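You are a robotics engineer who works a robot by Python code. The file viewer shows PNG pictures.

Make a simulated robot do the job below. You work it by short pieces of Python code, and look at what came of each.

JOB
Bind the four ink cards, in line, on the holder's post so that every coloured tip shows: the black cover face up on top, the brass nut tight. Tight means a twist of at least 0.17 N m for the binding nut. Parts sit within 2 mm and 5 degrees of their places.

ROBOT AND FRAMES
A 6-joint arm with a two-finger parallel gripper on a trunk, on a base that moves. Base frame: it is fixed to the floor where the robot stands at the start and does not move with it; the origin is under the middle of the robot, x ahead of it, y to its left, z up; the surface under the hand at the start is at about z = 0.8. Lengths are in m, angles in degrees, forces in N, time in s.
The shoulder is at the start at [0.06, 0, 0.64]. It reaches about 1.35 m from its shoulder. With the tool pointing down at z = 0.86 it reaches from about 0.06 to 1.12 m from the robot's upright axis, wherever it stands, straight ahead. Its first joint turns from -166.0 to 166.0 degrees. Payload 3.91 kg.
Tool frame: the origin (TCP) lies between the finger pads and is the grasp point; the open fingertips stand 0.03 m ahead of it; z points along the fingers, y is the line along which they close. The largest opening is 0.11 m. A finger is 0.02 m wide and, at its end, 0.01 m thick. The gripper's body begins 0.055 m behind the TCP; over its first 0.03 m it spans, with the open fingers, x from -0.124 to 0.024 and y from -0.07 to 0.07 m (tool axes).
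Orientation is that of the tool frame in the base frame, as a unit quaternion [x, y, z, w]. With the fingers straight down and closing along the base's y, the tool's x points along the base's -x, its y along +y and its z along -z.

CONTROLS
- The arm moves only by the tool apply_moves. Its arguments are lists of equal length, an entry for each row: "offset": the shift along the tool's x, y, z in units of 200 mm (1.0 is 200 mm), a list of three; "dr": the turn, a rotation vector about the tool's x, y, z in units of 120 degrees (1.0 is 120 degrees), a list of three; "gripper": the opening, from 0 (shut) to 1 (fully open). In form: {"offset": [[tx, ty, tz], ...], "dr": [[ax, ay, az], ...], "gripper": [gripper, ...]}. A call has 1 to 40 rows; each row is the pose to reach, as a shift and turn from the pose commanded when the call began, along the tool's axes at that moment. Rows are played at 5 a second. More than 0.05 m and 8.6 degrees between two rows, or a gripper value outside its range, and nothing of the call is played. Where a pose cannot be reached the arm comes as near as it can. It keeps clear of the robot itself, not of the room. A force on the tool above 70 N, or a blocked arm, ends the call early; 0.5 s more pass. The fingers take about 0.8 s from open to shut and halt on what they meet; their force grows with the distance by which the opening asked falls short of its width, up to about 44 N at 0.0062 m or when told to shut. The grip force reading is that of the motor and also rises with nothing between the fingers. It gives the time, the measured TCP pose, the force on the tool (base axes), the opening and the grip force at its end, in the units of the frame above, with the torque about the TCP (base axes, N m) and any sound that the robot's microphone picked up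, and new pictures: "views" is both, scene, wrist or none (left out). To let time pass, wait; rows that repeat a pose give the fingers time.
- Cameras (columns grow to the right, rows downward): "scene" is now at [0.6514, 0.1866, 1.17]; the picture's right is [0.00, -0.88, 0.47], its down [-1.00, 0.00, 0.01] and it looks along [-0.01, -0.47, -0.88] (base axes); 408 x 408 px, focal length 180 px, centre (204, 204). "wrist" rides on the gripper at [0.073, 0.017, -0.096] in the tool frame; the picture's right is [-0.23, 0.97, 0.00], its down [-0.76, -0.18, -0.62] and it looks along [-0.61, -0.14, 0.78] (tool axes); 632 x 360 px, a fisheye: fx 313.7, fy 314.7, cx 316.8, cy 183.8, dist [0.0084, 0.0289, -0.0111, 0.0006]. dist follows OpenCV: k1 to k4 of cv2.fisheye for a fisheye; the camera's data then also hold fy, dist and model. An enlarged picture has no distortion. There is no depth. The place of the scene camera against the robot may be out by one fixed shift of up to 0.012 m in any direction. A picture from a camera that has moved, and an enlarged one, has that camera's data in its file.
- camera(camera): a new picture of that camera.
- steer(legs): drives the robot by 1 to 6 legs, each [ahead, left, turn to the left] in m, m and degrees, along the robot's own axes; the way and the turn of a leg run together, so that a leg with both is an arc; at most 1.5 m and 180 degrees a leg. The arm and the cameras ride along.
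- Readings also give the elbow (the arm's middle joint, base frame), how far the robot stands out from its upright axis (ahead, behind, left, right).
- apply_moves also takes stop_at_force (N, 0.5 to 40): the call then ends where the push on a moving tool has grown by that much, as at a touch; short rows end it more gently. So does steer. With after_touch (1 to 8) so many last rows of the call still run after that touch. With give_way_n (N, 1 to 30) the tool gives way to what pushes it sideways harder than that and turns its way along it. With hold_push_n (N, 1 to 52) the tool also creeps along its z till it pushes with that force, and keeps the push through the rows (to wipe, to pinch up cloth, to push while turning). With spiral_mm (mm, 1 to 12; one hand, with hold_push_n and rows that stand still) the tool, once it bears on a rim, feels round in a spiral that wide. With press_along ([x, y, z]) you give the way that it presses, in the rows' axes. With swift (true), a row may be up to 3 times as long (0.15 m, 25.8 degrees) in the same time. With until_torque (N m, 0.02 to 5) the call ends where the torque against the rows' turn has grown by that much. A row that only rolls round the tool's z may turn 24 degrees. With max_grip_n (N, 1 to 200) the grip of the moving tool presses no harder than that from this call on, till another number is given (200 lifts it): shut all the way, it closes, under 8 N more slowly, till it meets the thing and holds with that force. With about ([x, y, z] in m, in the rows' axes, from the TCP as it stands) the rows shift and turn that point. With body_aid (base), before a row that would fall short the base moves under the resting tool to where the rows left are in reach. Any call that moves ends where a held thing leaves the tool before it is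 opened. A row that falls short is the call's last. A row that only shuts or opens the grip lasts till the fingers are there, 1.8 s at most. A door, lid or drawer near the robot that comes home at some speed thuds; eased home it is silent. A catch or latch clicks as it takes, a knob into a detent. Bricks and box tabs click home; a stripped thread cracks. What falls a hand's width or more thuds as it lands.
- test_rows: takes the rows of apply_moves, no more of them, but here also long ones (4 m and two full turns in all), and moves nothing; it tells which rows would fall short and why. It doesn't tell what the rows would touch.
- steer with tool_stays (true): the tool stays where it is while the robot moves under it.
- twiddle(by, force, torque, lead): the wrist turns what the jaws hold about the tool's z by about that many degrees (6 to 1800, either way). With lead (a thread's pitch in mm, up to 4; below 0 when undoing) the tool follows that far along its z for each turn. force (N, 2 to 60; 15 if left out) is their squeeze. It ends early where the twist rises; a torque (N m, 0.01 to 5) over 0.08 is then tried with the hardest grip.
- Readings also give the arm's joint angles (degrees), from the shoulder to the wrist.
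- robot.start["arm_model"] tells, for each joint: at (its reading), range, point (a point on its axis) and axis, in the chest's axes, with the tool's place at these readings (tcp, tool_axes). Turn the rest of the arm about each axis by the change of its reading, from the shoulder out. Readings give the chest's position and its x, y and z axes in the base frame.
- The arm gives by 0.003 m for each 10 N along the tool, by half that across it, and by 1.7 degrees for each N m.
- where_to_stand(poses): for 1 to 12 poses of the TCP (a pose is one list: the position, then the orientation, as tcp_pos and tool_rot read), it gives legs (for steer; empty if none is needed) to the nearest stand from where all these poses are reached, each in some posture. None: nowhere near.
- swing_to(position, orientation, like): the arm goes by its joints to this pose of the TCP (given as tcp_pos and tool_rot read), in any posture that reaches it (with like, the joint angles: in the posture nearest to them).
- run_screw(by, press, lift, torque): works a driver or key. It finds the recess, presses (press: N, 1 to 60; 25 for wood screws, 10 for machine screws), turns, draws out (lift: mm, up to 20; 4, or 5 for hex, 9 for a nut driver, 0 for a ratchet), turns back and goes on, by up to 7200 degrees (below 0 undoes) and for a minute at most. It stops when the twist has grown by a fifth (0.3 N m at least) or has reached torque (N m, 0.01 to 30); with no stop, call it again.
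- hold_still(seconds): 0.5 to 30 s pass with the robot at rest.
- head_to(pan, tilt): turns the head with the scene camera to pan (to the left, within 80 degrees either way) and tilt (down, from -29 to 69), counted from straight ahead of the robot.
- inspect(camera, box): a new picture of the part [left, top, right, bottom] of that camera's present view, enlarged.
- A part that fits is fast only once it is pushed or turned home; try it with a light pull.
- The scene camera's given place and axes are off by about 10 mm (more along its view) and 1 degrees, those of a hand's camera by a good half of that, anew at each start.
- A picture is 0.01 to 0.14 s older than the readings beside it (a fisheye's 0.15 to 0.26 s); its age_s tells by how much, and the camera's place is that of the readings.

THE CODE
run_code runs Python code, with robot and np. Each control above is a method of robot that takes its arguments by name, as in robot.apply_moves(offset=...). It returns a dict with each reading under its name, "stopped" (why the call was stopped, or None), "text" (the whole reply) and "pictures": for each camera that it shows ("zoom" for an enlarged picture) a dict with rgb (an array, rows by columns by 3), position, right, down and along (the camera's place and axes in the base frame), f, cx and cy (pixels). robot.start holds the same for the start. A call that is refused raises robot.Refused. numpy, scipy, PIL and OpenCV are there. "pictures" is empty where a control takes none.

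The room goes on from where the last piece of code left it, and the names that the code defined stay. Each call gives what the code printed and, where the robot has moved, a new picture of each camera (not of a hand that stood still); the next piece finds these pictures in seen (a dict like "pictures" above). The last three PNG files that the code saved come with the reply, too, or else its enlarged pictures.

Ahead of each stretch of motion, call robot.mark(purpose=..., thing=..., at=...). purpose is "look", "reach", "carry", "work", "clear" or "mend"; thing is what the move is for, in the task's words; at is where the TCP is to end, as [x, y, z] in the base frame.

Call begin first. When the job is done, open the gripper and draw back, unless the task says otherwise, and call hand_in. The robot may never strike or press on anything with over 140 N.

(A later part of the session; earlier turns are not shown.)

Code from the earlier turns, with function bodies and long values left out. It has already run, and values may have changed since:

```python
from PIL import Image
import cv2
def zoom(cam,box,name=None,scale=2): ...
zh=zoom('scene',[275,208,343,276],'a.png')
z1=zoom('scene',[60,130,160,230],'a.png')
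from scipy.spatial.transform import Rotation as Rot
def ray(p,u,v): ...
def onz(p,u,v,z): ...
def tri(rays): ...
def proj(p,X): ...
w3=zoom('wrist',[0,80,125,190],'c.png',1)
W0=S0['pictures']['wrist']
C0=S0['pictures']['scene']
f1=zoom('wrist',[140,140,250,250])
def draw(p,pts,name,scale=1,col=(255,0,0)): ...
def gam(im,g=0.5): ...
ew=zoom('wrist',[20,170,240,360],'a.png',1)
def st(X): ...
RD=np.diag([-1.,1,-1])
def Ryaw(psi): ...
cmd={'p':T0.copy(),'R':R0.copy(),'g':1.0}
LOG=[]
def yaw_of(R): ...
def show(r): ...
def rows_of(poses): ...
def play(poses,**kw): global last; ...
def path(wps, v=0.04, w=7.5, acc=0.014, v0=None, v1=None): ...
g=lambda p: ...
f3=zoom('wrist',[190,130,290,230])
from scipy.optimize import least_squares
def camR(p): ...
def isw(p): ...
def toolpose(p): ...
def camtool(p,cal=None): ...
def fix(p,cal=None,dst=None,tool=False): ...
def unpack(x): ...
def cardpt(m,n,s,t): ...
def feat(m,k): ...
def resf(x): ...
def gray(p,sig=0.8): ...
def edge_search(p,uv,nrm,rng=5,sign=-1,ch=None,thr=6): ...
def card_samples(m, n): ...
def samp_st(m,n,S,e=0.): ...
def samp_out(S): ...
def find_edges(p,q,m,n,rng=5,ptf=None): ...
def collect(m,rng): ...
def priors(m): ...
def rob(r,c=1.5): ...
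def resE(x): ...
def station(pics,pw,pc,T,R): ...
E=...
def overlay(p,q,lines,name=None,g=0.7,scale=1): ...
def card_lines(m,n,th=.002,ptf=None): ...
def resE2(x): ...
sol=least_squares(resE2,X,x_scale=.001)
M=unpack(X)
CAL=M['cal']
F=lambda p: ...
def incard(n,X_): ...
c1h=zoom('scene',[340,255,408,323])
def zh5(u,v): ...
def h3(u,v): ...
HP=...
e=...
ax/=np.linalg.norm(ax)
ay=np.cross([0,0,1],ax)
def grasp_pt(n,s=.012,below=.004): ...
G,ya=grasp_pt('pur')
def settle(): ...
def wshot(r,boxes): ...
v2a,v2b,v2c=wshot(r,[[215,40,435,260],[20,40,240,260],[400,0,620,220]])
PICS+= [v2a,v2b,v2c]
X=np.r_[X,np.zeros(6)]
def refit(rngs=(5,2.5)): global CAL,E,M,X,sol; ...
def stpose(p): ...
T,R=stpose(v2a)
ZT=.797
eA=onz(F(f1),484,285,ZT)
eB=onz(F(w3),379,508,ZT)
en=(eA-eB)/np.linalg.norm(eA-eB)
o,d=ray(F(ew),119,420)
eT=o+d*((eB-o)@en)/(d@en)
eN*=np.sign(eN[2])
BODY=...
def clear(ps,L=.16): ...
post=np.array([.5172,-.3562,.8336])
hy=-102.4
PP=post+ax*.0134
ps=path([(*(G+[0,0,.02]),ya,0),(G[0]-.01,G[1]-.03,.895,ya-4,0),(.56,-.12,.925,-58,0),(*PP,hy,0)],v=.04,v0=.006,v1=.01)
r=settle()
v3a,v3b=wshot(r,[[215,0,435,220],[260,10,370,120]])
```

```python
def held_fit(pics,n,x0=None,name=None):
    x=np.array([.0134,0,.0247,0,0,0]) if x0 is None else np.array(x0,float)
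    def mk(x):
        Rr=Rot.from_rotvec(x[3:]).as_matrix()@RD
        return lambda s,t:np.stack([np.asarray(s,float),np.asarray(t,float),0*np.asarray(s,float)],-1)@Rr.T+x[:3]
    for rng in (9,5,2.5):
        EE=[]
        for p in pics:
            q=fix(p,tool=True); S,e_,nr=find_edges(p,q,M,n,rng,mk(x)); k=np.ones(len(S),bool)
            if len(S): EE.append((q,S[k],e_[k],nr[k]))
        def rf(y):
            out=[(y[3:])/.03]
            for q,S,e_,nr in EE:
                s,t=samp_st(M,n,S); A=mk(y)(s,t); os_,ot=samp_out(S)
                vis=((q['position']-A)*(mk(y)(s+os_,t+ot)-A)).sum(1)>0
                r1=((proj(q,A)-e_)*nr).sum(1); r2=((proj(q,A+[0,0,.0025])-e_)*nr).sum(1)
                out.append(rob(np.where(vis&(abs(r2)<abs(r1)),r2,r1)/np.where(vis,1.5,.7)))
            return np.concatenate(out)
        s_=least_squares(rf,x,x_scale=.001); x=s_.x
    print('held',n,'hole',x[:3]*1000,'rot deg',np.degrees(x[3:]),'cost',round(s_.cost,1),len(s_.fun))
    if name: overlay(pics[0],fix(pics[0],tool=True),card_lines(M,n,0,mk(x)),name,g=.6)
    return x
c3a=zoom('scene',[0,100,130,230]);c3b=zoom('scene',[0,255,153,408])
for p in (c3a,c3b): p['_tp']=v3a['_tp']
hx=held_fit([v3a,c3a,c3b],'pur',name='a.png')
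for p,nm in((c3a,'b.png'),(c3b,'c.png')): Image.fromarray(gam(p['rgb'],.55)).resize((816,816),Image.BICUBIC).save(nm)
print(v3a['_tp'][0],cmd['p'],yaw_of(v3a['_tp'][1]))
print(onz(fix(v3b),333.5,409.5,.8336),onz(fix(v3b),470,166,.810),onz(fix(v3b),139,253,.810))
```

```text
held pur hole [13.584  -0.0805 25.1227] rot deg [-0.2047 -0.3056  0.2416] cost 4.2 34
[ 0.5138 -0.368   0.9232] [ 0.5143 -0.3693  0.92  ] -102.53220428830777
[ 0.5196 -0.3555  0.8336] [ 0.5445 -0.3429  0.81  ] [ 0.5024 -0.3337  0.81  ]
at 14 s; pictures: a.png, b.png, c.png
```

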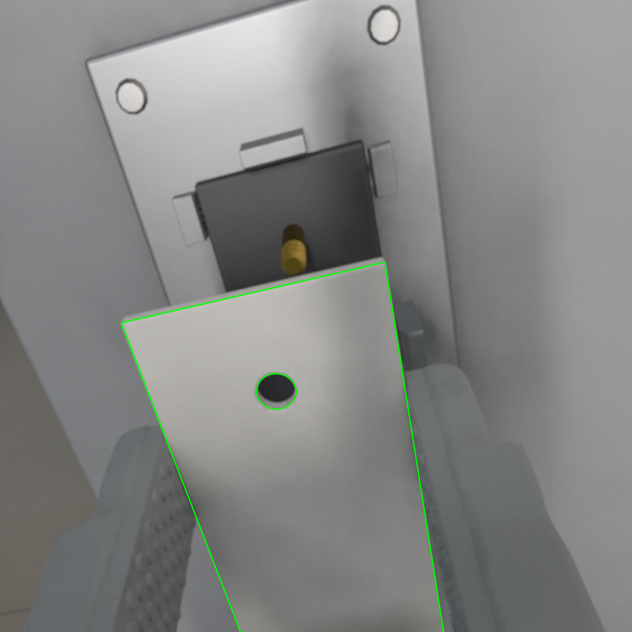

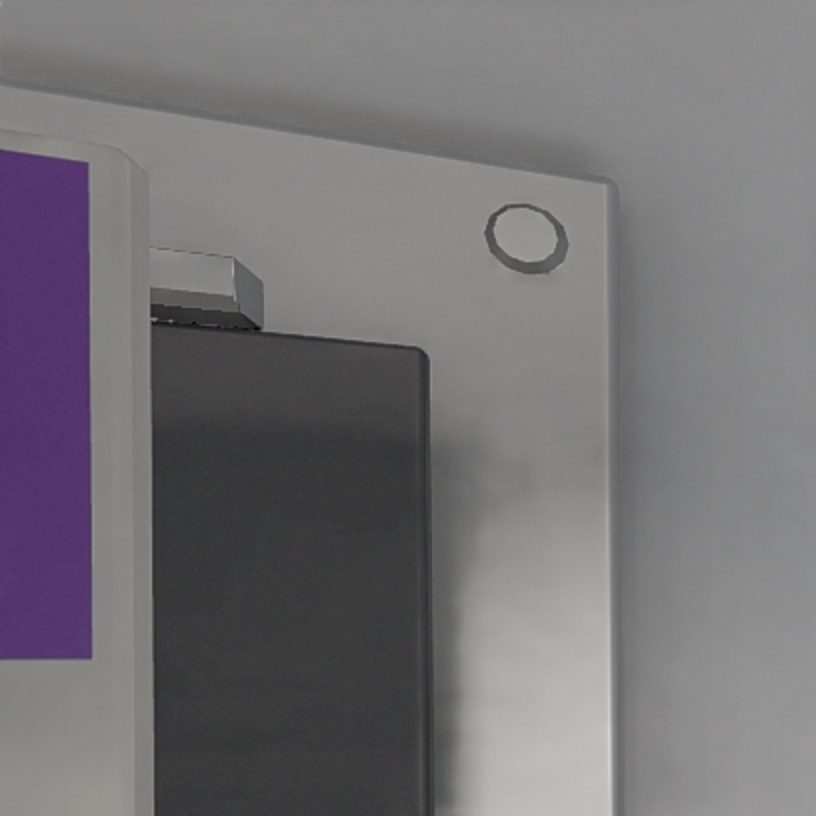

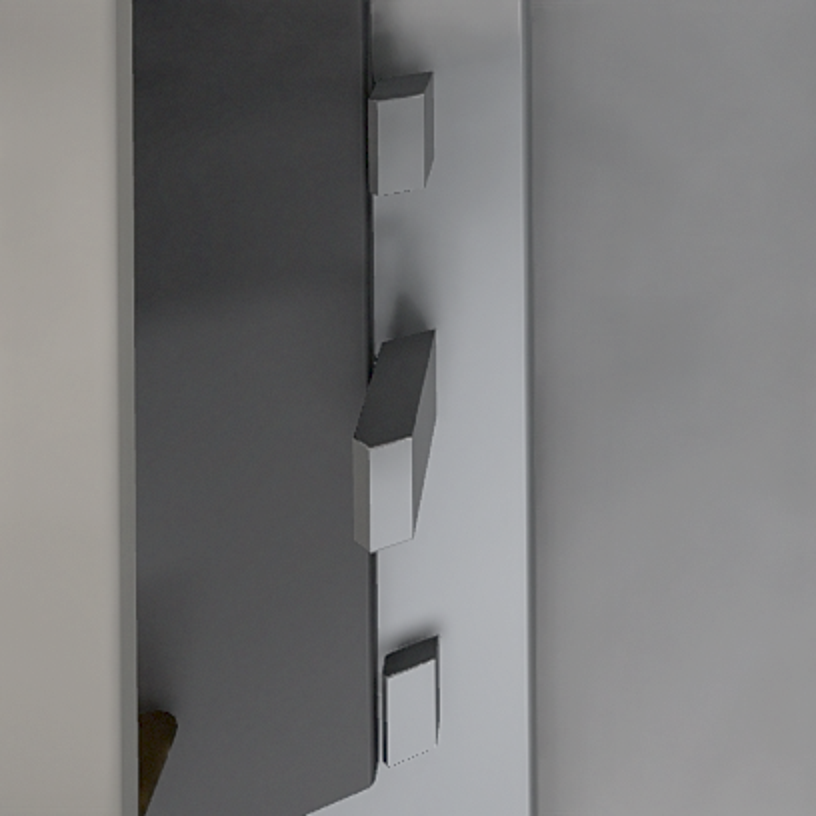

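```python
for p in (v3a,v3b,c3a,c3b): p['st']=3
hn=['x','y','a','z','hp','ht','s0','s1','gs0','gs1','to','ti','gh','pd','ns0','ns1','nh','ss0','ss1','sh','k0','k1','kt','cw']
h0=np.array([.518,-.356,np.radians(-102.4),.81,.0235,.0145,-.0177,.15,.026,.038,.0285,.0245,.0184,-.004,-.016,-.004,0,.062,.074,.005,-.032,.15,.03,.0217])
def hloc(h,k):
    if k=='top': return 0,0,h['hp']
    if k=='bot': return 0,0,0
    if k=='thr': return 0,0,h['ht']
    if k[0]=='c': return (h['s0'] if k[1] in'12' else h['s1']),(h['cw'] if k[1] in '13' else -h['cw']),(h['pd'] if k[-1]=='b' else 0)
    sg=1 if k[1]=='A' else -1; f=k[3:]
    if k[0]=='k': return h['k'+f],sg*h['kt'],h['pd']
    if f=='b': return h['gs0'],sg*h['to'],h['pd']
    return h[k[0]+'s'+('0' if f in('t0','t2') else '1')],sg*(h['to'] if f in('t0','t1') else h['ti']),h[k[0]+'h']
def hpt(h,s,t,z):
    a=h['a']; return np.array([h['x']+s*np.cos(a)-t*np.sin(a),h['y']+s*np.sin(a)+t*np.cos(a),h['z']+z])
hob=[]
for k,(a,b) in HP.items(): hob+=[(k,zh,105+a[0]/5,140+a[1]/5),(k,c1h,b[0]/3,b[1]/3)]
hob+=[(k,zh,105+u/5,140+v/5) for k,u,v in[('kA_0',28,47),('kA_1',1055,265),('kB_1',992,762)]]+[('kB_0',zh,92.5,265)]
hob+=[(k,c1h,u/3,v/3) for k,u,v in[('kA_0',478,467),('kB_0',463,1042),('kA_1',1152,189),('kB_1',1138,637)]]
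hob+=[('kB_0',v3a,131.5,96),('kA_0',v3a,384,25),('kB_1',c3a,263.25,119.5),('c4',c3a,210,174)]
hob+=[(k,v3b,u,v) for k,u,v in[('top',333.5,409.5),('c1',470,166),('c2',139,253),('nA_t0',527,166),('nA_t1',541,265),('nB_t0',91,278),('nB_t1',119,370),('gA_t0',591,541),('gA_t2',561,546),('gA_b',571,478)]]
hob+=[(k,c3b,u/2,v/2) for k,u,v in[('gB_t0',414,539),('gB_t2',370,553),('gB_t1',412,436),('gB_t3',368,447),('sB_t0',426,188),('sB_t1',424,95),('nB_t0',437,744),('nB_t1',435,657)]]
X=np.r_[X[:39+18],np.zeros(6)]
def resH(y):
    x=y[:-len(hn)];h=dict(zip(hn,y[-len(hn):]));m=unpack(x);res=[resE2(x)];Q={}
    for k,p,u,v in hob:
        if id(p) not in Q: Q[id(p)]=fix(p,m['cal'],m['dst'][p['st']])
        res.append(rob((proj(Q[id(p)],hpt(h,*hloc(h,k)))[0]-[u,v])/(1.2 if isw(p) else .7)))
    return np.concatenate(res)
s_=least_squares(resH,np.r_[X,h0],x_scale=.001); Y=s_.x; X=Y[:-len(hn)]; M=unpack(X); CAL=M['cal']; Hd=dict(zip(hn,Y[-len(hn):]))
print(s_.cost,np.round(s_.fun[-2*len(hob):],1))
for k,v in M.items(): print(k,v)
print({k:round(v*1000,1) for k,v in Hd.items()},np.degrees(Hd['a']))
hx=held_fit([v3a],'pur')
T,R=stpose(v3a); print('tool',T,yaw_of(R),R[:,2],'hole',T+R@hx[:3],'post',hpt(Hd,0,0,Hd['hp']))
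```

```text
234.63581491825715 [-0.6  0.6  0.1  0.7 -0.2  0.6  0.6 -0.7 -0.1  0.8  0.2 -1.5 -0.8 -0.3 -0.   1.3 -1.9 -0.6 -0.7  0.8 -0.4 -0.5  0.7 -0.1 -0.6  0.2  0.4 -0.3 -1.  -0.6 -0.5
 -0.6  0.4 -0.4  1.4 -1.   0.2 -0.5 -0.2 -1.3  0.8  0.   0.9 -1.8  0.2 -0.1 -0.2 -1.1  0.4  0.3  1.3  1.7  0.3  0.4 -0.7  0.2  0.6  0.1 -0.2 -0.2  1.1  1.1
  1.  -1.   0.6 -0.7 -0.3 -1.8  1.8  0.4 -0.  -1.9 -0.3 -0.8 -1.2  0.4 -0.4  0.6 -0.2  0.4 -1.1  0.1  1.4  0.9  0.9  1.1 -0.1  0.6 -0.5  0.4 -1.1  1.1 -0.6
  0.3 -0.4  1.1  1.6  0.6 -0.9  0.6  3.9  3.9  4.   4.   1.2 -0.4  0.2  0.5  1.2  0.3 -0.8 -0.  -0.2  0.4  2.   0.7  2.2  0.3 -0.8 -1.6 -0.7 -0.8 -0.4  0.2
  3.9 -0.2  4.  -0.4  3.9  0.3  4.   0.9  3.8  0.1  3.9  0.3  3.8  0.4  3.8  1.1]
cal {'w': array([0.0026, 0.0016, 0.0012, 0.0019, 0.0108, 0.0073]), 'c': array([-0.0066,  0.0191, -0.0107,  0.0022,  0.0065,  0.0011])}
W 0.04396074273147477
d 0.01796951814237383
z 0.811964125169406
r 0.003457235279545762
fx 0.009506819832099136
fy 0.00036745839757460614
fz 0.029799257004866683
cards {'pur': array([ 0.6363,  0.1531, -0.1844,  0.16  ]), 'or': array([ 0.6106,  0.0154, -0.1836,  0.1381]), 'blue': array([ 0.6492,  0.222 , -0.1853,  0.1159]), 'red': array([ 0.5977, -0.0535, -0.1825,  0.0941]), 'blk': array([ 0.6175,  0.0854, -0.1835,  0.0719])}
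dst [[ 0.0011  0.0004 -0.001  -0.0007  0.0006 -0.0003]
 [-0.0003 -0.0001 -0.0009  0.0009  0.0008  0.0009]
 [-0.0001  0.0004 -0.001  -0.     -0.0009  0.0009]
 [-0.0007 -0.0007  0.0028 -0.0004  0.0009 -0.0006]]
{'x': np.float64(518.3), 'y': np.float64(-357.8), 'a': np.float64(-1785.7), 'z': np.float64(808.7), 'hp': np.float64(23.2), 'ht': np.float64(13.7), 's0': np.float64(-18.1), 's1': np.float64(151.4), 'gs0': np.float64(26.5), 'gs1': np.float64(39.2), 'to': np.float64(28.7), 'ti': np.float64(24.7), 'gh': np.float64(17.8), 'pd': np.float64(-3.8), 'ns0': np.float64(-16.5), 'ns1': np.float64(-4.3), 'nh': np.float64(-0.2), 'ss0': np.float64(63.7), 'ss1': np.float64(76.2), 'sh': np.float64(4.2), 'k0': np.float64(-41.0), 'k1': np.float64(166.7), 'kt': np.float64(31.2), 'cw': np.float64(21.9)} -102.3145352800878
held pur hole [13.3876 -0.154  25.4504] rot deg [-0.6442  0.4733  0.1452] cost 3.5 32
tool [ 0.5131 -0.3687  0.9261] -102.56638634704224 [ 0.001   0.0024 -1.    ] hole [ 0.5159 -0.3555  0.9007] post [ 0.5183 -0.3578  0.832 ]
at 14 s; pictures: none, as the robot has not moved
```

```python
print(toolpose(v3a)[0],toolpose(c3a)[0],r['tcp_pos'])
SH=np.zeros(3)
def fix(p,cal=None,dst=None,tool=False):
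    if '_tp' not in p: p['_tp']=toolpose(p)
    T,R=p['_tp']
    if dst is not None: T=T+dst[:3]; R=Rot.from_rotvec(dst[3:]).as_matrix()@R
    t,Rc=camtool(p,cal)
    if not isw(p): t=t+R.T@SH
    if tool: T=np.zeros(3);R=np.eye(3)
    M_=R@Rc
    q=dict(p); q.update(position=T+R@t,right=M_[:,0],down=M_[:,1],along=M_[:,2]); return q
def resS(y):
    SH[:2]=y[-2:]; return np.r_[SH[:2]/.01,resH(y[:-2])]
def fullfit():
    global X,M,CAL,Hd,s_
    s_=least_squares(resS,np.r_[X,[Hd[k] for k in hn],SH[:2]],x_scale=.001); Y=s_.x[:-2]; SH[:2]=s_.x[-2:]; X=Y[:-len(hn)]; M=unpack(X); CAL=M['cal']; Hd=dict(zip(hn,Y[-len(hn):]))
    print(s_.cost,SH)
fullfit(); E=collect(M,2.5); fullfit()
print(np.round(s_.fun[-2*len(hob):],1))
for k,v in M.items(): print(k,v)
print({k:round(float(v)*1000,1) for k,v in Hd.items()},np.degrees(Hd['a']))
hx=held_fit([v3a,c3a,c3b],'pur')
T,R=stpose(v3a); print('tool',T,yaw_of(R),R[:,2],'hole',T+R@hx[:3],'post',hpt(Hd,0,0,Hd['hp']))
```

```text
[ 0.5158 -0.3681  0.9232] [ 0.5129 -0.3683  0.923 ] [0.5132, -0.3677, 0.9234]
104.7695391670462 [0.0025 0.0063 0.    ]
107.87065827819191 [0.0024 0.0063 0.    ]
[-0.6  0.5 -0.1  0.8 -0.4  0.3 -0.1 -1.  -0.   0.6  0.2 -1.4 -0.3 -0.1  0.1  1.3 -1.8 -1.1 -0.9 -0.6  0.7 -0.3  1.3 -0.2  0.3 -0.3  0.8 -1.3 -0.5 -0.4 -0.1
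 -0.5  0.  -0.5  0.9 -0.4  0.3 -0.3  0.4 -0.2  0.1  0.1  0.7 -0.9  0.3  0.1  0.4  0.2 -0.4 -0.5  0.4  1.4 -0.  -0.2 -0.7  0.2  0.3 -0.4 -0.2 -0.2  0.   0.5
  0.2 -0.4 -0.8 -0.9  0.2  0.7  0.5 -0.  -0.3  0.5  0.3 -0.6 -1.   0.6 -0.2  0.7 -0.4  0.8 -0.3  0.3  1.5  0.8  0.8  0.7  0.5 -0.   0.4  0.3 -0.9 -0.3 -0.5
  0.5 -0.8  0.7 -0.   0.3 -0.1 -0.2  0.4 -0.  -0.3  0.6 -0.1  0.1  0.5  0.3 -1.2  0.4  0.1 -0.1  0.4 -0.2 -0.1  1.   0.6  0.2  0.1 -1.2 -0.3 -0.  -0.1 -0.3
 -0.5 -0.6  0.2 -0.3  0.1 -0.3  0.6  0.8 -0.7 -0.2  0.  -0.  -0.3  0.5  0.5  0.1]
cal {'w': array([0.0027, 0.0015, 0.0012, 0.001 , 0.01  , 0.007 ]), 'c': array([-0.0059,  0.0123, -0.0104,  0.0004,  0.0098,  0.0015])}
W 0.04394222042125411
d 0.017968902653094254
z 0.8129855822461113
r 0.0034594717934123436
fx 0.009513710893356736
fy 0.00038425745761517887
fz 0.029799013075274588
cards {'pur': array([ 0.6365,  0.1532, -0.1847,  0.16  ]), 'or': array([ 0.6107,  0.0156, -0.1837,  0.138 ]), 'blue': array([ 0.6494,  0.2221, -0.1855,  0.1159]), 'red': array([ 0.5979, -0.0533, -0.1824,  0.0941]), 'blk': array([ 0.6177,  0.0856, -0.1839,  0.0719])}
dst [[ 0.0008  0.      0.0005  0.0002  0.0002 -0.0003]
 [-0.0002  0.      0.0001 -0.     -0.0003  0.0002]
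 [ 0.0002  0.0005 -0.0001 -0.0006 -0.0003  0.0003]
 [-0.0007 -0.0006 -0.0005  0.0006  0.0002  0.0007]]
{'x': 518.7, 'y': -356.2, 'a': -1786.0, 'z': 809.7, 'hp': 23.3, 'ht': 13.8, 's0': -17.7, 's1': 151.4, 'gs0': 26.0, 'gs1': 38.0, 'to': 28.5, 'ti': 24.5, 'gh': 18.0, 'pd': -3.7, 'ns0': -16.0, 'ns1': -4.2, 'nh': -0.2, 'ss0': 60.9, 'ss1': 72.7, 'sh': 5.0, 'k0': -40.3, 'k1': 165.6, 'kt': 31.0, 'cw': 21.7} -102.33241998201537
held pur hole [13.462  -0.1727 25.4157] rot deg [-0.8257  1.0361  0.1529] cost 5.0 38
tool [ 0.5131 -0.3685  0.9228] -102.49471197604525 [ 0.0018  0.0033 -1.    ] hole [ 0.5159 -0.3552  0.8974] post [ 0.5187 -0.3562  0.833 ]
at 14 s; pictures: none, as the robot has not moved
```

```python
o,d=ray(fix(c3a,tool=True),124/2,149/2); print('far corner in tool',o+d*(-.022-o[1])/d[1])
dl=hpt(Hd,0,0,Hd['hp']+.0055)-(T+R@np.array([.0135,-.0001,.0253]))
tg=cmd['p']+dl; hy=yaw_of(cmd['R'])+.25; print(dl,tg)
ps=path([(*(tg+[0,0,.015]),hy,0),(*tg,hy,0)],v=.02,v1=.002); r=play(ps); r=settle()
def holder_lines(h):
    a=np.linspace(0,2*np.pi,24); L=[[hpt(h,rr*np.cos(u),rr*np.sin(u),z) for u in a] for rr,z in((.0015,h['hp']),)]
    for sg in(1,-1):
        L+=[[hpt(h,s,sg*t,h['nh']) for s,t in((h['ns0'],.0225),(h['ns0'],h['to']),(h['ns1'],h['to']),(h['ns1'],.0225))],[hpt(h,s,sg*t,h['gh']) for s,t in((h['gs0'],h['ti']),(h['gs0'],h['to']),(h['gs1'],h['to']),(h['gs1'],h['ti']))]]
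        L+=[[hpt(h,h['k0']+.003*np.cos(u),sg*h['kt']+.003*np.sin(u),h['pd']) for u in a]]
    return L
v4a,v4b=wshot(r,[[215,0,435,220],[275,88,347,160]])
overlay(v4a,fix(v4a),holder_lines(Hd),'a.png',g=.6);Image.fromarray(gam(v4b['rgb'],.6)).save('b.png')
```

```text
far corner in tool [-0.1286 -0.022   0.0267]
[ 0.0028 -0.001  -0.0591] [ 0.5171 -0.3703  0.8609]
t 15.9 tcp [0.5175, -0.3705, 0.8642] yaw -102.50 z [ 0.0019  0.0041 -1.    ] F [0.7, 0.1, 0.4] T [0.0, -0.02, -0.01] w 0.0433 gf 11.7 stop None
t 16.4 tcp [0.5175, -0.3705, 0.8644] yaw -102.50 z [ 0.0019  0.0041 -1.    ] F [-0.2, -0.2, -0.2] T [0.01, 0.01, -0.02] w 0.0433 gf 11.8 stop None
at 16 s; pictures: scene, wrist, a.png, b.png
```

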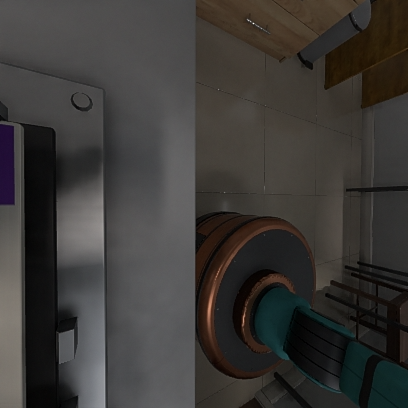

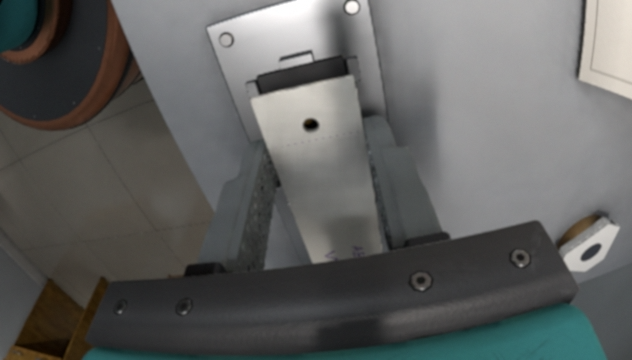

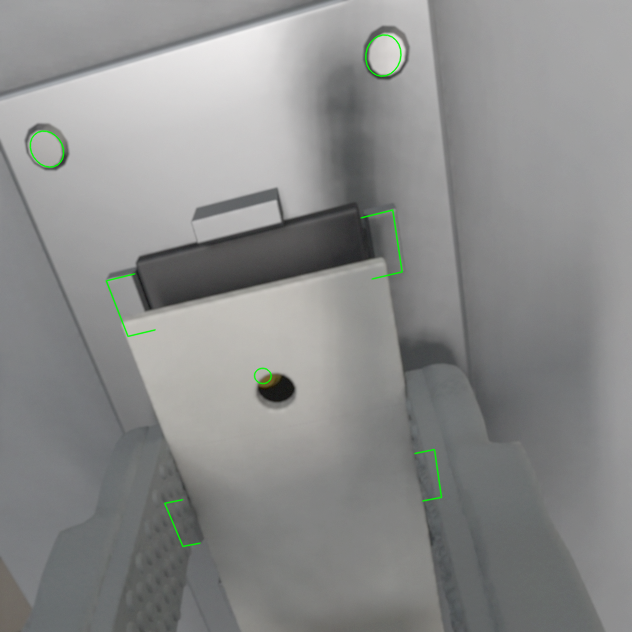

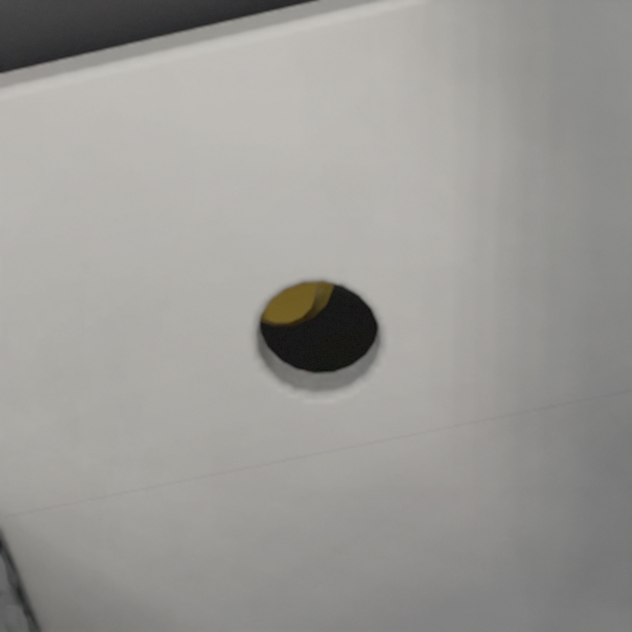

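```python
def locate(ob):
    def rf(d): return np.r_[np.concatenate([proj(fix(p,dst=np.r_[d[:3],0,0,d[3]]),hpt(Hd,*hloc(Hd,k)))[0]-[u,v] for k,p,u,v in ob]),d[3]/.002,d[:3]/.0015]
    s=least_squares(rf,np.zeros(4),x_scale=.001); T,R=ob[0][1]['_tp']; T=T+s.x[:3]; R=Rot.from_rotvec([0,0,s.x[3]]).as_matrix()@R
    print('res',np.round(s.fun,1),'d',s.x*1000,'tool',T,round(yaw_of(R),2),'cmd-act',cmd['p']-T); return T,R
T,R=locate([('kB_0',v4a,47,146.5),('kA_0',v4a,386,52.5),('top',v4b,286,299)])
hx=held_fit([v4a,v4b],'pur')
err=hpt(Hd,0,0,Hd['hp'])-(T+R@hx[:3]); print('post-hole',err*1000,'s,t',err@ax*1000,err@ay*1000)
```

```text
res [-0.9  1.8  2.1  0.6 -0.4 -0.8 -0.1 -0.5 -0.2 -1.5] d [-0.7735 -0.3202 -2.2683 -0.284 ] tool [ 0.5173 -0.3711  0.8615] -102.53 cmd-act [-0.0002  0.0008 -0.0006]
held pur hole [13.5456 -0.1486 25.2766] rot deg [-0.6535  0.1477  0.1344] cost 6.3 50
post-hole [-1.4138  1.5506 -3.3126] s,t -1.2106555918409252 -1.713859411872148
at 16 s; pictures: none, as the robot has not moved
```

```python
def zoomat(cam,tp,Xw,half):
    base=dict(W0 if cam=='wrist' else C0); base['_tp']=tp; u,v=proj(fix(base),Xw)[0]
    Hh,Ww=base['rgb'].shape[:2]; u=int(np.clip(round(u),half,Ww-half)); v=int(np.clip(round(v),half,Hh-half))
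    p=zoom(cam,[u-half,v-half,u+half,v+half]); p['_tp']=tp; return p
tp=v4a['_tp']
k1=zoomat('wrist',tp,hpt(Hd,*hloc(Hd,'kA_0')),50);k2=zoomat('wrist',tp,hpt(Hd,*hloc(Hd,'kB_0')),50)
k3=zoomat('scene',tp,hpt(Hd,*hloc(Hd,'kB_1')),40);k4=zoomat('scene',tp,hpt(Hd,*hloc(Hd,'sB_t0')),50)
Image.fromarray(np.hstack([gam(k2['rgb'],.7),gam(k1['rgb'],.7)])).save('a.png')
Image.fromarray(np.hstack([gam(k3['rgb'],.6),gam(k4['rgb'],.6)])).resize((1632,816),Image.BICUBIC).save('b.png')
Image.fromarray(gam(v4b['rgb'],.5)[250:410,235:395]).resize((800,800),Image.BICUBIC).save('c.png')
```

```text
at 16 s; pictures: a.png, b.png, c.png
```

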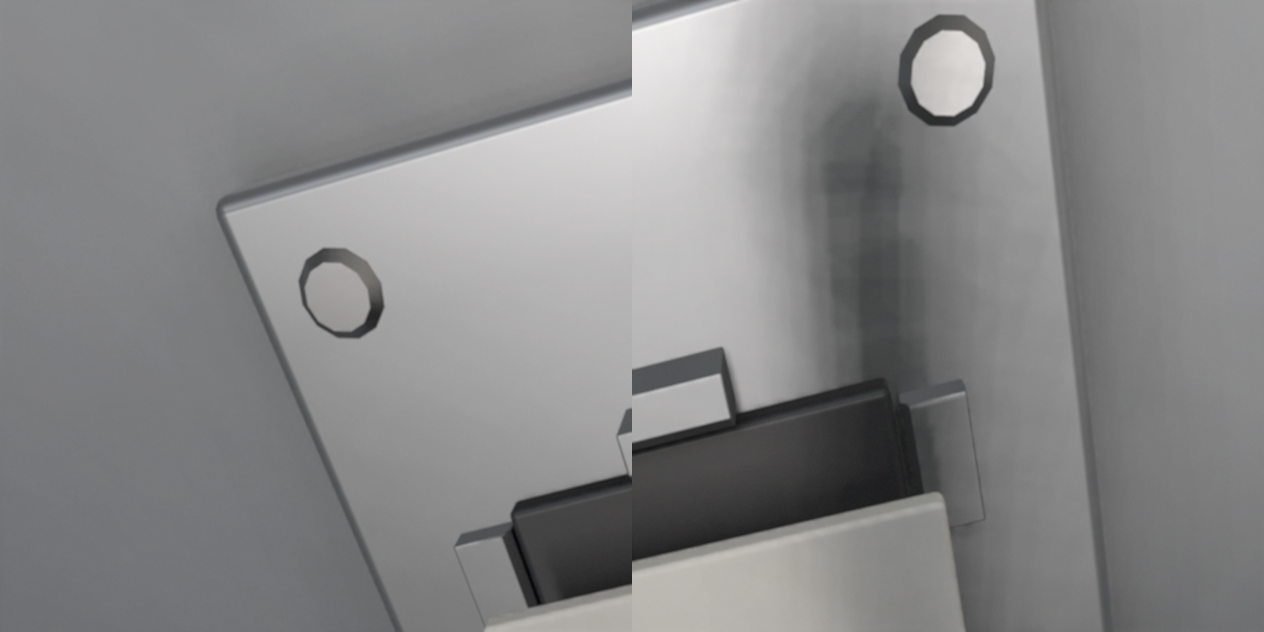

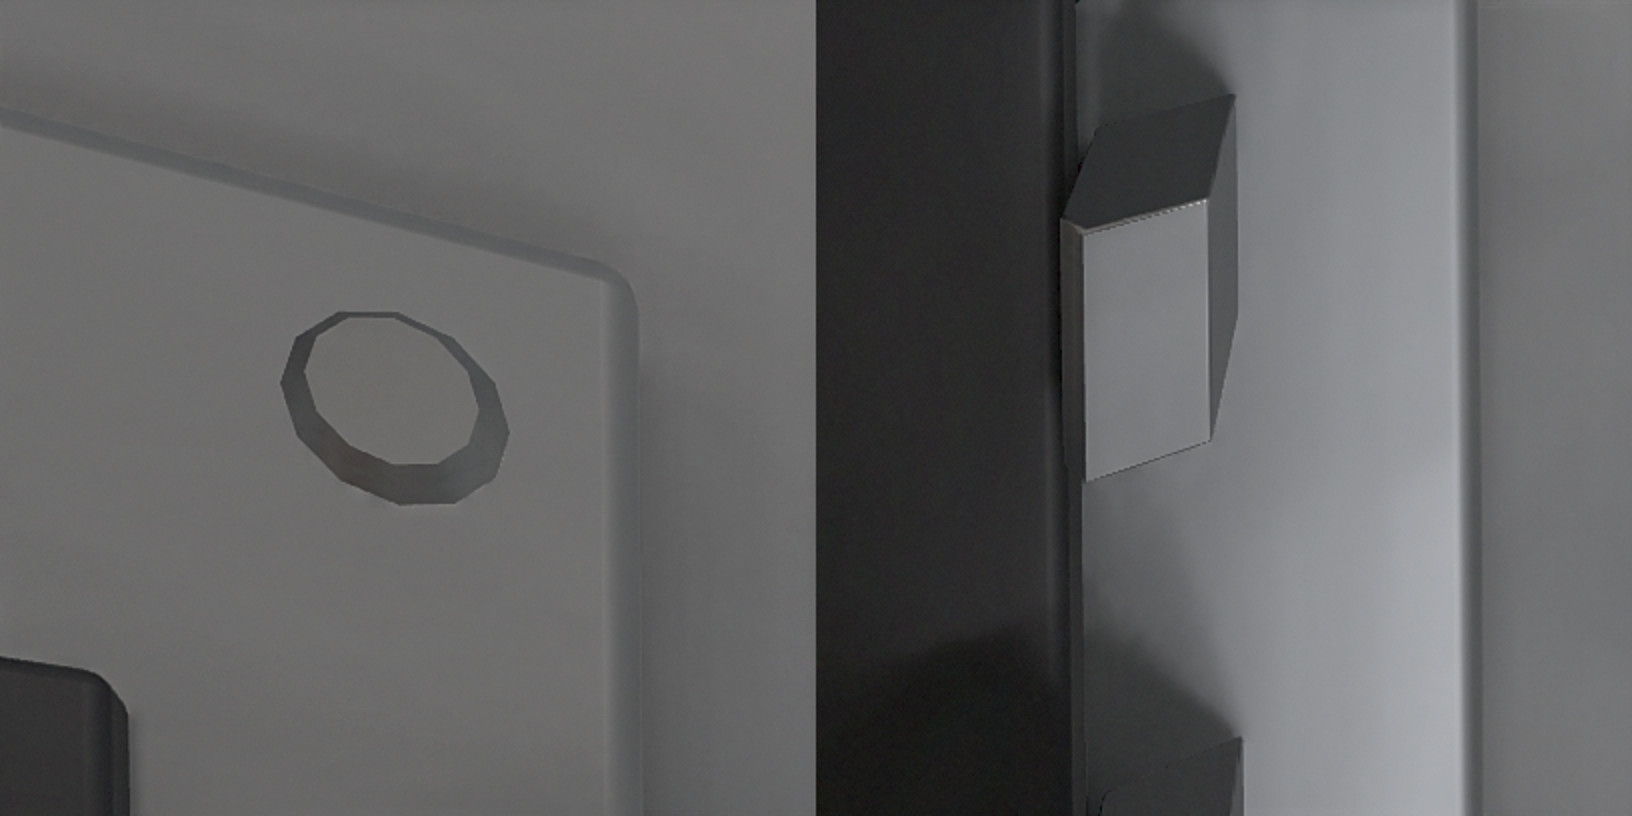

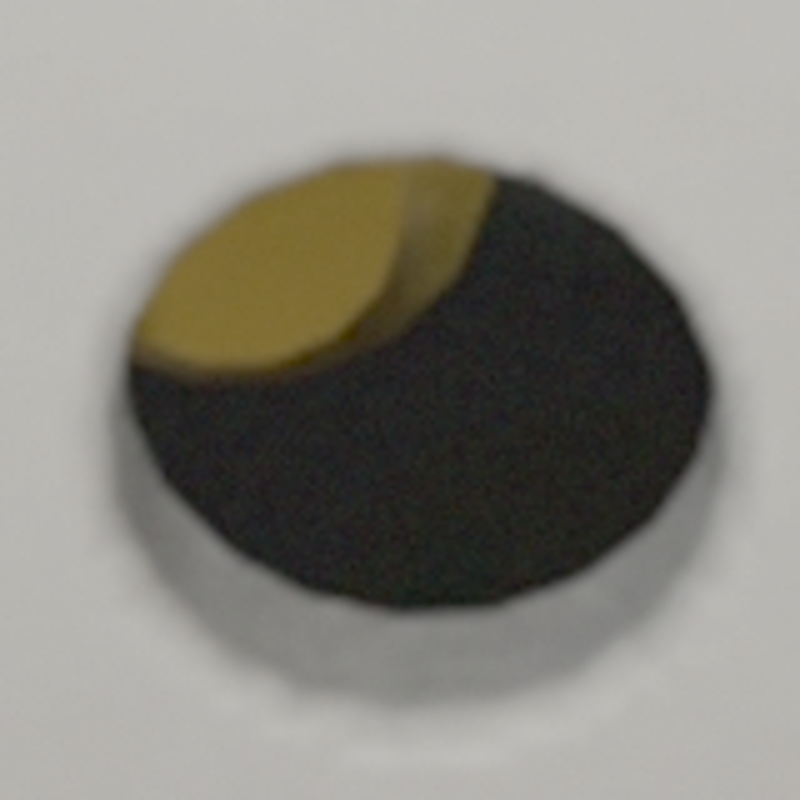

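```python
for p in (k1,k2,k3,k4,v4a,v4b): p['st']=4
ob4=[('kB_0',k2,341.5,293),('nB_t0',k2,455,547),('c2',k2,513,516),('kA_0',k1,946.5-632,70.5),('nA_t0',k1,965-632,390),('nA_t1',k1,985-632,519),('c1',k1,888-632,391),
 ('kB_1',k3,395/2,408.5/2),('sB_t0',k4,(1211-816)/2,440/2),('sB_t1',k4,(1207-816)/2,200/2),('top',v4b,282,293)]
hob+=ob4; X=np.r_[X,np.zeros(6)]
fullfit(); print(np.round(s_.fun[-2*len(ob4):],1)); print(M['dst'],CAL)
print({k:round(float(v)*1000,1) for k,v in Hd.items()},np.degrees(Hd['a']))
hx=held_fit([v4a,v4b],'pur'); T,R=stpose(v4a); print(T,yaw_of(R),cmd['p']-T)
err=hpt(Hd,0,0,Hd['hp'])-(T+R@hx[:3]); print('post-hole',err*1000,'s,t',err@ax*1000,err@ay*1000)
```

```text
111.02506910077784 [0.0024 0.0063 0.    ]
[-0.3  0.3 -0.1 -0.5 -0.8 -0.  -0.1 -0.2  0.5  0.4 -0.1  0.2 -0.4  0.4  0.  -0.1 -0.4  0.   0.4 -0.1  0.8 -0.7]
[[ 0.0008  0.0001  0.0006  0.0003  0.0002 -0.0003]
 [-0.0002  0.0001  0.0002  0.0001 -0.0003  0.0002]
 [ 0.0002  0.0006  0.0001 -0.0004 -0.0003  0.0003]
 [-0.0005 -0.0004 -0.0001  0.0009 -0.      0.0006]
 [-0.0003 -0.0002 -0.0009 -0.0003  0.0006 -0.    ]] {'w': array([0.0027, 0.0015, 0.0013, 0.0012, 0.0099, 0.0069]), 'c': array([-0.006 ,  0.0124, -0.0103,  0.0006,  0.0097,  0.0014])}
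{'x': 518.9, 'y': -356.3, 'a': -1785.9, 'z': 809.9, 'hp': 23.3, 'ht': 13.8, 's0': -17.8, 's1': 151.3, 'gs0': 25.9, 'gs1': 37.9, 'to': 28.5, 'ti': 24.5, 'gh': 18.1, 'pd': -3.7, 'ns0': -16.2, 'ns1': -4.3, 'nh': -0.1, 'ss0': 60.8, 'ss1': 72.6, 'sh': 5.0, 'k0': -40.4, 'k1': 165.5, 'kt': 31.0, 'cw': 21.7} -102.32572981519603
held pur hole [13.4898 -0.1627 25.3744] rot deg [-0.6349  0.0858  0.1231] cost 6.1 50
[ 0.5178 -0.371   0.8629] -102.51506523553527 [-0.0007  0.0007 -0.002 ]
post-hole [-1.6516  1.4887 -4.4166] s,t -1.0991135107155046 -1.932900187363482
at 16 s; pictures: none, as the robot has not moved
```

```python
tg=cmd['p']+np.array([-.0016,.0014,-.001])
r=play([(tg,cmd['R'],0)]); r=settle()
def post_in_hole(p,name='a.png'):
    im=gam(p['rgb'],.55)[230:430,215:415]; Image.fromarray(im).resize((800,800),Image.BICUBIC).save(name)
def match(ref,u,v,p,hw=45,sr=60):
    A=gray(ref).mean(2).astype(np.float32);B=gray(p).mean(2).astype(np.float32);u0=int(round(u));v0=int(round(v))
    l,t=max(u0-hw,0),max(v0-hw,0);Tm=A[t:v0+hw,l:u0+hw]; l2,t2=max(l-sr,0),max(t-sr,0)
    c=cv2.matchTemplate(B[t2:v0+hw+sr,l2:u0+hw+sr],Tm,cv2.TM_CCOEFF_NORMED); j,i=np.unravel_index(c.argmax(),c.shape)
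    sub=lambda a,k:0 if k==0 or k==len(a)-1 else .5*(a[k-1]-a[k+1])/(a[k-1]-2*a[k]+a[k+1])
    return u+l2+i+sub(c[j],i)-l,v+t2+j+sub(c[:,i],j)-t,c.max()
tp4=v4a['_tp']
def holder_fix(r):
    a,b=wshot(r,[[215,0,435,220],[275,88,347,160]])
    ks=[zoomat('wrist',tp4,hpt(Hd4,*hloc(Hd4,'kA_0')),50),zoomat('wrist',tp4,hpt(Hd4,*hloc(Hd4,'kB_0')),50),zoomat('scene',tp4,hpt(Hd4,*hloc(Hd4,'kB_1')),40),zoomat('scene',tp4,hpt(Hd4,*hloc(Hd4,'sB_t0')),50)]
    mp={id(o_):n_ for o_,n_ in zip((k1,k2,k3,k4),ks)}
    ob=[]
    for k,p,u,v in ob4:
        if k in('top','nA_t1','c1','c2'): continue
        q=mp[id(p)]; q['_tp']=a['_tp']; uu,vv,c=match(p,u,v,q,hw=(56 if isw(p) else 64) if k[0]=='k' else 22,sr=70)
        if c>.85: ob.append((k,q,uu,vv))
    print([o_[0] for o_ in ob])
    def rf(d): return np.r_[rob(np.concatenate([proj(fix(p,dst=d),hpt(Hd,*hloc(Hd,k)))[0]-[u,v] for k,p,u,v in ob]),3),d[3:]/.002,d[:3]/.002]
    s=least_squares(rf,np.zeros(6),x_scale=.001); T,R=a['_tp']; T=T+s.x[:3]; R=Rot.from_rotvec(s.x[3:]).as_matrix()@R
    print('res',np.round(s.fun,1),'tool',T,round(yaw_of(R),2),'cmd-act',cmd['p']-T); return T,R,a,b
Hd4=dict(Hd)
T,R,a,b=holder_fix(r); post_in_hole(b)
err=hpt(Hd,0,0,Hd['hp'])-(T+R@hx[:3]); print('post-hole',err*1000,'s,t',err@ax*1000,err@ay*1000)
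```

```text
t 16.9 tcp [0.5157, -0.3694, 0.8616] yaw -102.50 z [ 0.0019  0.0041 -1.    ] F [-0.3, 0.3, -0.6] T [0.03, -0.03, -0.01] w 0.0433 gf 11.6 stop None
t 17.4 tcp [0.5159, -0.3695, 0.8616] yaw -102.50 z [ 0.0019  0.0041 -1.    ] F [-0.3, 1.2, 0.3] T [-0.02, -0.01, 0.0] w 0.0433 gf 11.9 stop None
['kB_0', 'nB_t0', 'kA_0', 'nA_t0', 'kB_1', 'sB_t1']
res [-0.3  0.5 -0.1 -0.4 -0.7 -0.2  0.6 -0.   0.7  0.  -1.4 -0.2  0.4  0.3 -0.2 -0.1  0.2 -0. ] tool [ 0.5161 -0.3693  0.8616] -102.54 cmd-act [-0.0006  0.0004 -0.0017]
post-hole [ 0.0097 -0.2861 -3.131 ] s,t 0.277335296281454 0.07098200417105809
at 17 s; pictures: scene, wrist, a.png
```

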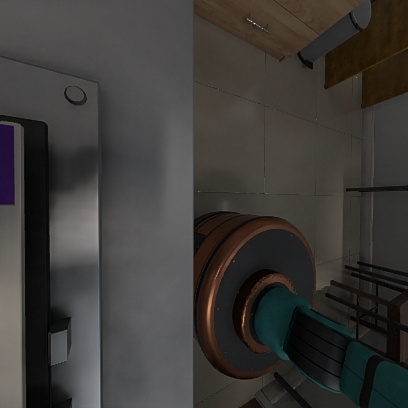

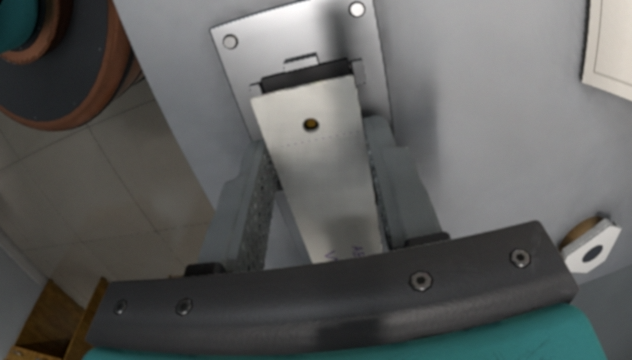

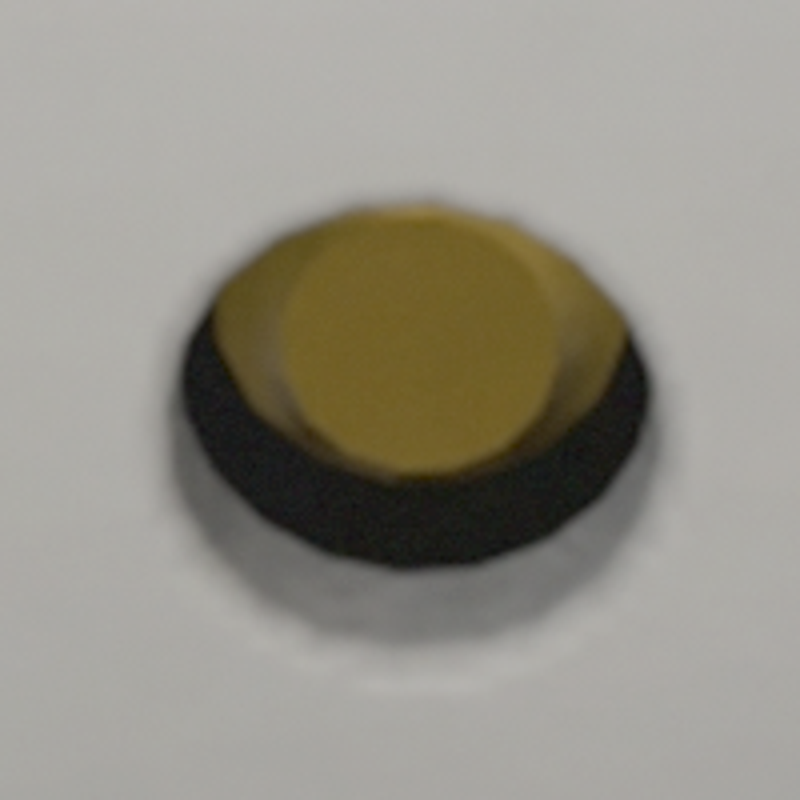

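```python
cmd_over=cmd['p'].copy(); act_over=T.copy(); hx_pur=hx.copy()
tg=cmd['p']+[0,-.0001,-.0212]
ps=path([(*tg,hy,0)],v=.004,acc=.002); print(len(ps))
r=play(ps,stop_at_force=5)
a=zoom('wrist',[215,0,435,220]); Image.fromarray(gam(a['rgb'],.6)).save('a.png')
```

```text
8
time: 19.0
tcp_pos: [0.5155, -0.3691, 0.855]
tool_rot: [0.78, 0.626, 0.002, -0.001]
contact_force: [0.4, -0.3, 0.4]
ft_torque: [-0.03, -0.01, 0.01]
gripper_width: 0.0433
finger_force: 11.8
joint angles: [39.2, 1.4, 0.0, 111.4, 0.2, 67.1, 63.2]
elbow: [0.1072, -0.039, 1.2305]
joints allow a turn about the tool's z of: [110.0, -230.0]
robot x, y, heading: [0.003, 0.0007, -0.1]
stands out: [0.584, 0.305, 0.305, 0.495]
chest position: [0.0624, -0.0009, 0.6392]
chest axes: [[1.0, 0.0, -0.0026], [0.0, 1.0, 0.0014], [0.0026, -0.0014, 1.0]]
head pan, tilt: [-28.2, 0.5]
stopped in row 6: the force on the tool changed by as much as was asked; the commanded pose now lies on the row's line, as far along as the tool got
t 19.0 tcp [0.5155, -0.3691, 0.855] yaw -102.50 z [ 0.0019  0.0041 -1.    ] F [0.4, -0.3, 0.4] T [-0.03, -0.01, 0.01] w 0.0433 gf 11.8 stop stopped in row 6: the force on the tool changed by as much as was asked; the commanded pose now lies on the row's line, as far along as the tool got
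at 19 s; pictures: scene, wrist, a.png
```

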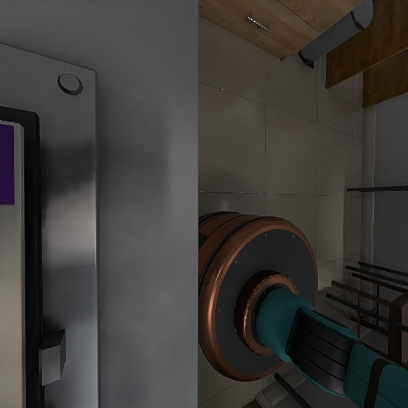

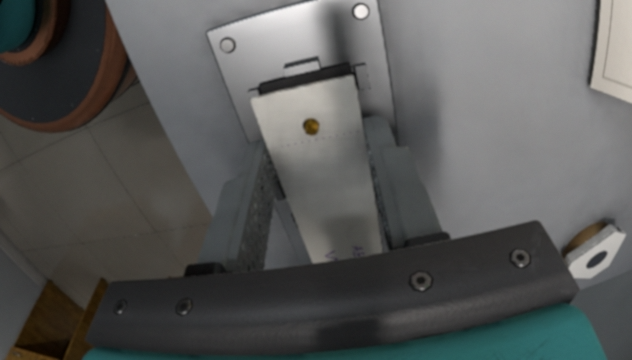

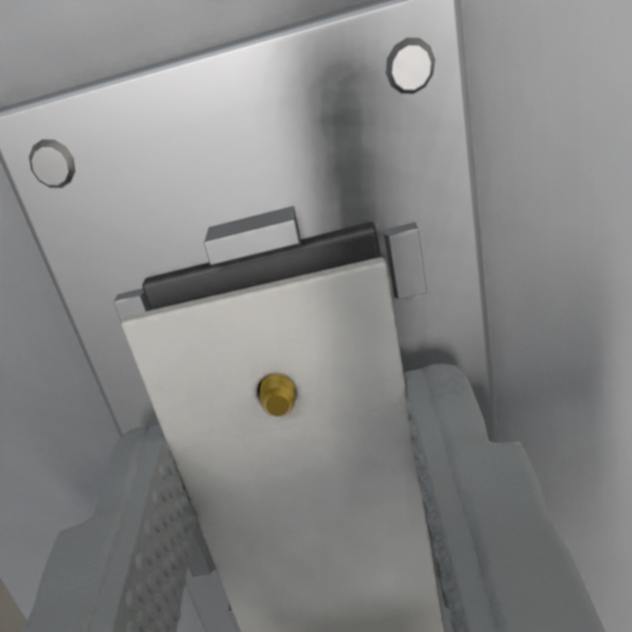

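```python
def ony(p,u,v,y):
    o,d=ray(fix(p,tool=True),u,v); return (o+d*(y-o[1])/d[1])*1000
for u,v in [(413,93),(492,283),(415,630),(250,630),(455,450),(330,350)]: print(ony(f3,u,v,-.029))
for u,v in [(398,106),(478,255),(322,630),(108,630)]: print(ony(f1,u,v,-.0554))
T,R,a,b=holder_fix(r)
hx2=held_fit([a],'pur',hx)
err=hpt(Hd,0,0,Hd['hp'])-(T+R@hx[:3]); print('post-hole',err*1000,'s,t',err@ax*1000,err@ay*1000)
p=zoom('wrist',[235,130,335,230]); Image.fromarray(gam(p['rgb'],.55)).save('a.png')
p=zoom('wrist',[340,100,450,210]); Image.fromarray(gam(p['rgb'],.55)).save('b.png')
post_in_hole(b,'c.png')
```

```text
[  9.4723 -29.      29.717 ]
[ -9.4397 -29.      29.5985]
[ -9.562  -29.      -9.9355]
[  8.3714 -29.     -26.1922]
[ -9.514  -29.       8.3738]
[  9.3617 -29.      -2.6688]
[  9.1749 -55.4     30.0699]
[ -9.7431 -55.4     29.7081]
[ -9.7261 -55.4    -19.2302]
[  9.1502 -55.4    -33.5332]
['kB_0', 'nB_t0', 'kA_0', 'nA_t0', 'sB_t1']
res [-0.3 -0.2 -0.6 -0.4 -0.4 -0.2  0.8  0.7 -0.4 -0.4  0.5 -0.3  0.8 -0.1  0.  -0.4] tool [ 0.5154 -0.369   0.8537] -102.45 cmd-act [ 0.0001 -0.0001  0.0013]
held pur hole [13.3704 -0.1263 25.6538] rot deg [0.1136 0.3073 0.1704] cost 4.0 33
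post-hole [ 0.6851 -0.6007  4.742 ] s,t 0.43945248276981336 0.7981120886220291
at 19 s; pictures: a.png, b.png, c.png
```

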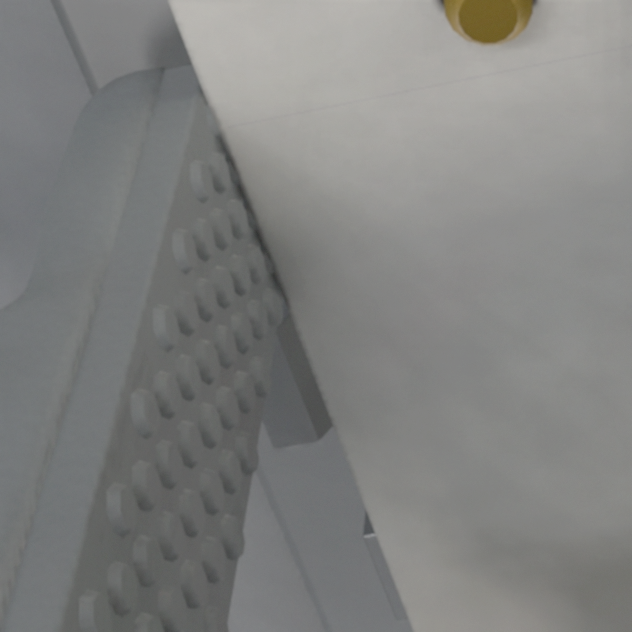

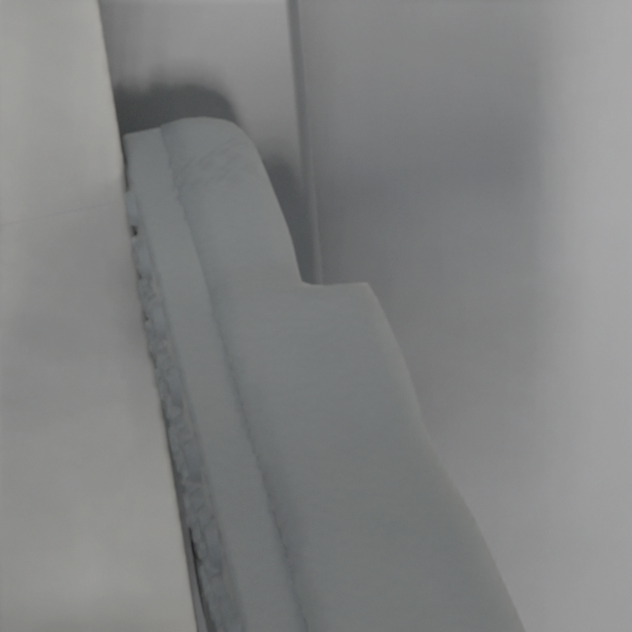

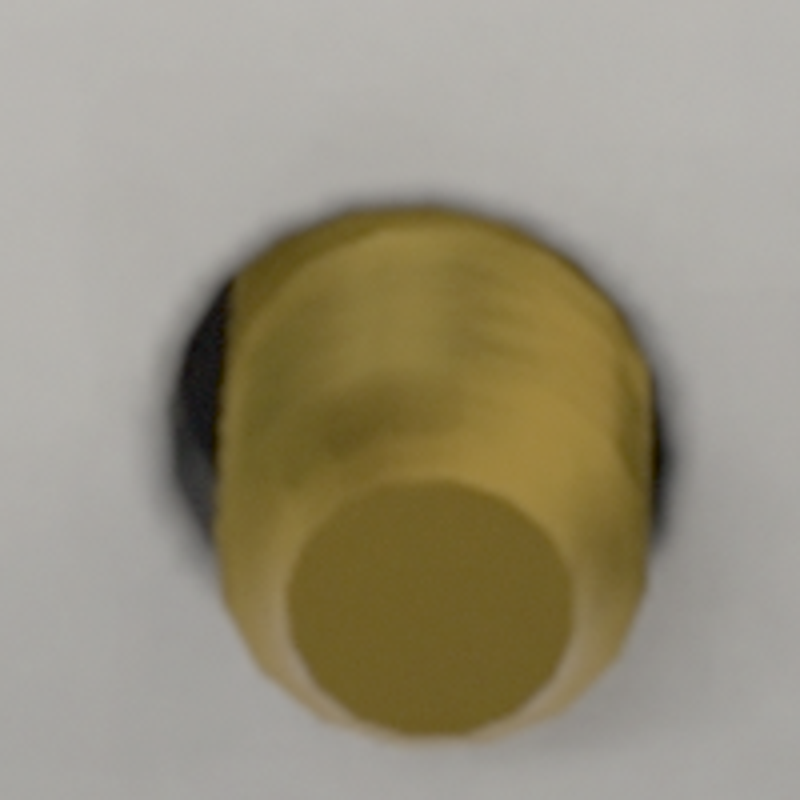

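```python
def play(poses,**kw):
    global last
    r=robot.apply_moves(**rows_of(poses),**kw)
    if r['stopped'] is None:
        cmd['p']=np.array(poses[-1][0]);cmd['R']=poses[-1][1]
    else:
        z=r['tcp_pos'][2]-.002; A=np.array([cmd['p']]+[q[0] for q in poses]); k=np.abs(A[:,2]-z).argmin()
        cmd['p']=np.r_[A[k,:2],z]; cmd['R']=poses[max(k-1,0)][1]
    cmd['g']=poses[-1][2]
    last=r;LOG.append({k:v for k,v in r.items() if k!='pictures'});show(r)
    for ln in r['text'].split('\n'):
        if 'sound' in ln or 'heard' in ln: print(ln)
    return r
cmd['p']=np.r_[cmd_over[:2],.8525]; cmd['R']=Ryaw(hy)
q=cmd['p']+[.0006,-.0005,0]
ps=[(q+[0,0,-dz],cmd['R'],0) for dz in(.0005,.002,.0045,.007,.0095,.0115,.013,.0137)]
r=play(ps,stop_at_force=8)
a=zoom('wrist',[215,0,435,220]); Image.fromarray(gam(a['rgb'],.6)).save('a.png')
```

```text
t 20.8 tcp [0.5147, -0.3688, 0.842] yaw -102.50 z [ 0.0016  0.0013 -1.    ] F [0.0, -1.0, 2.6] T [-0.05, -0.01, -0.02] w 0.0433 gf 11.7 stop None
at 21 s; pictures: scene, wrist, a.png
```

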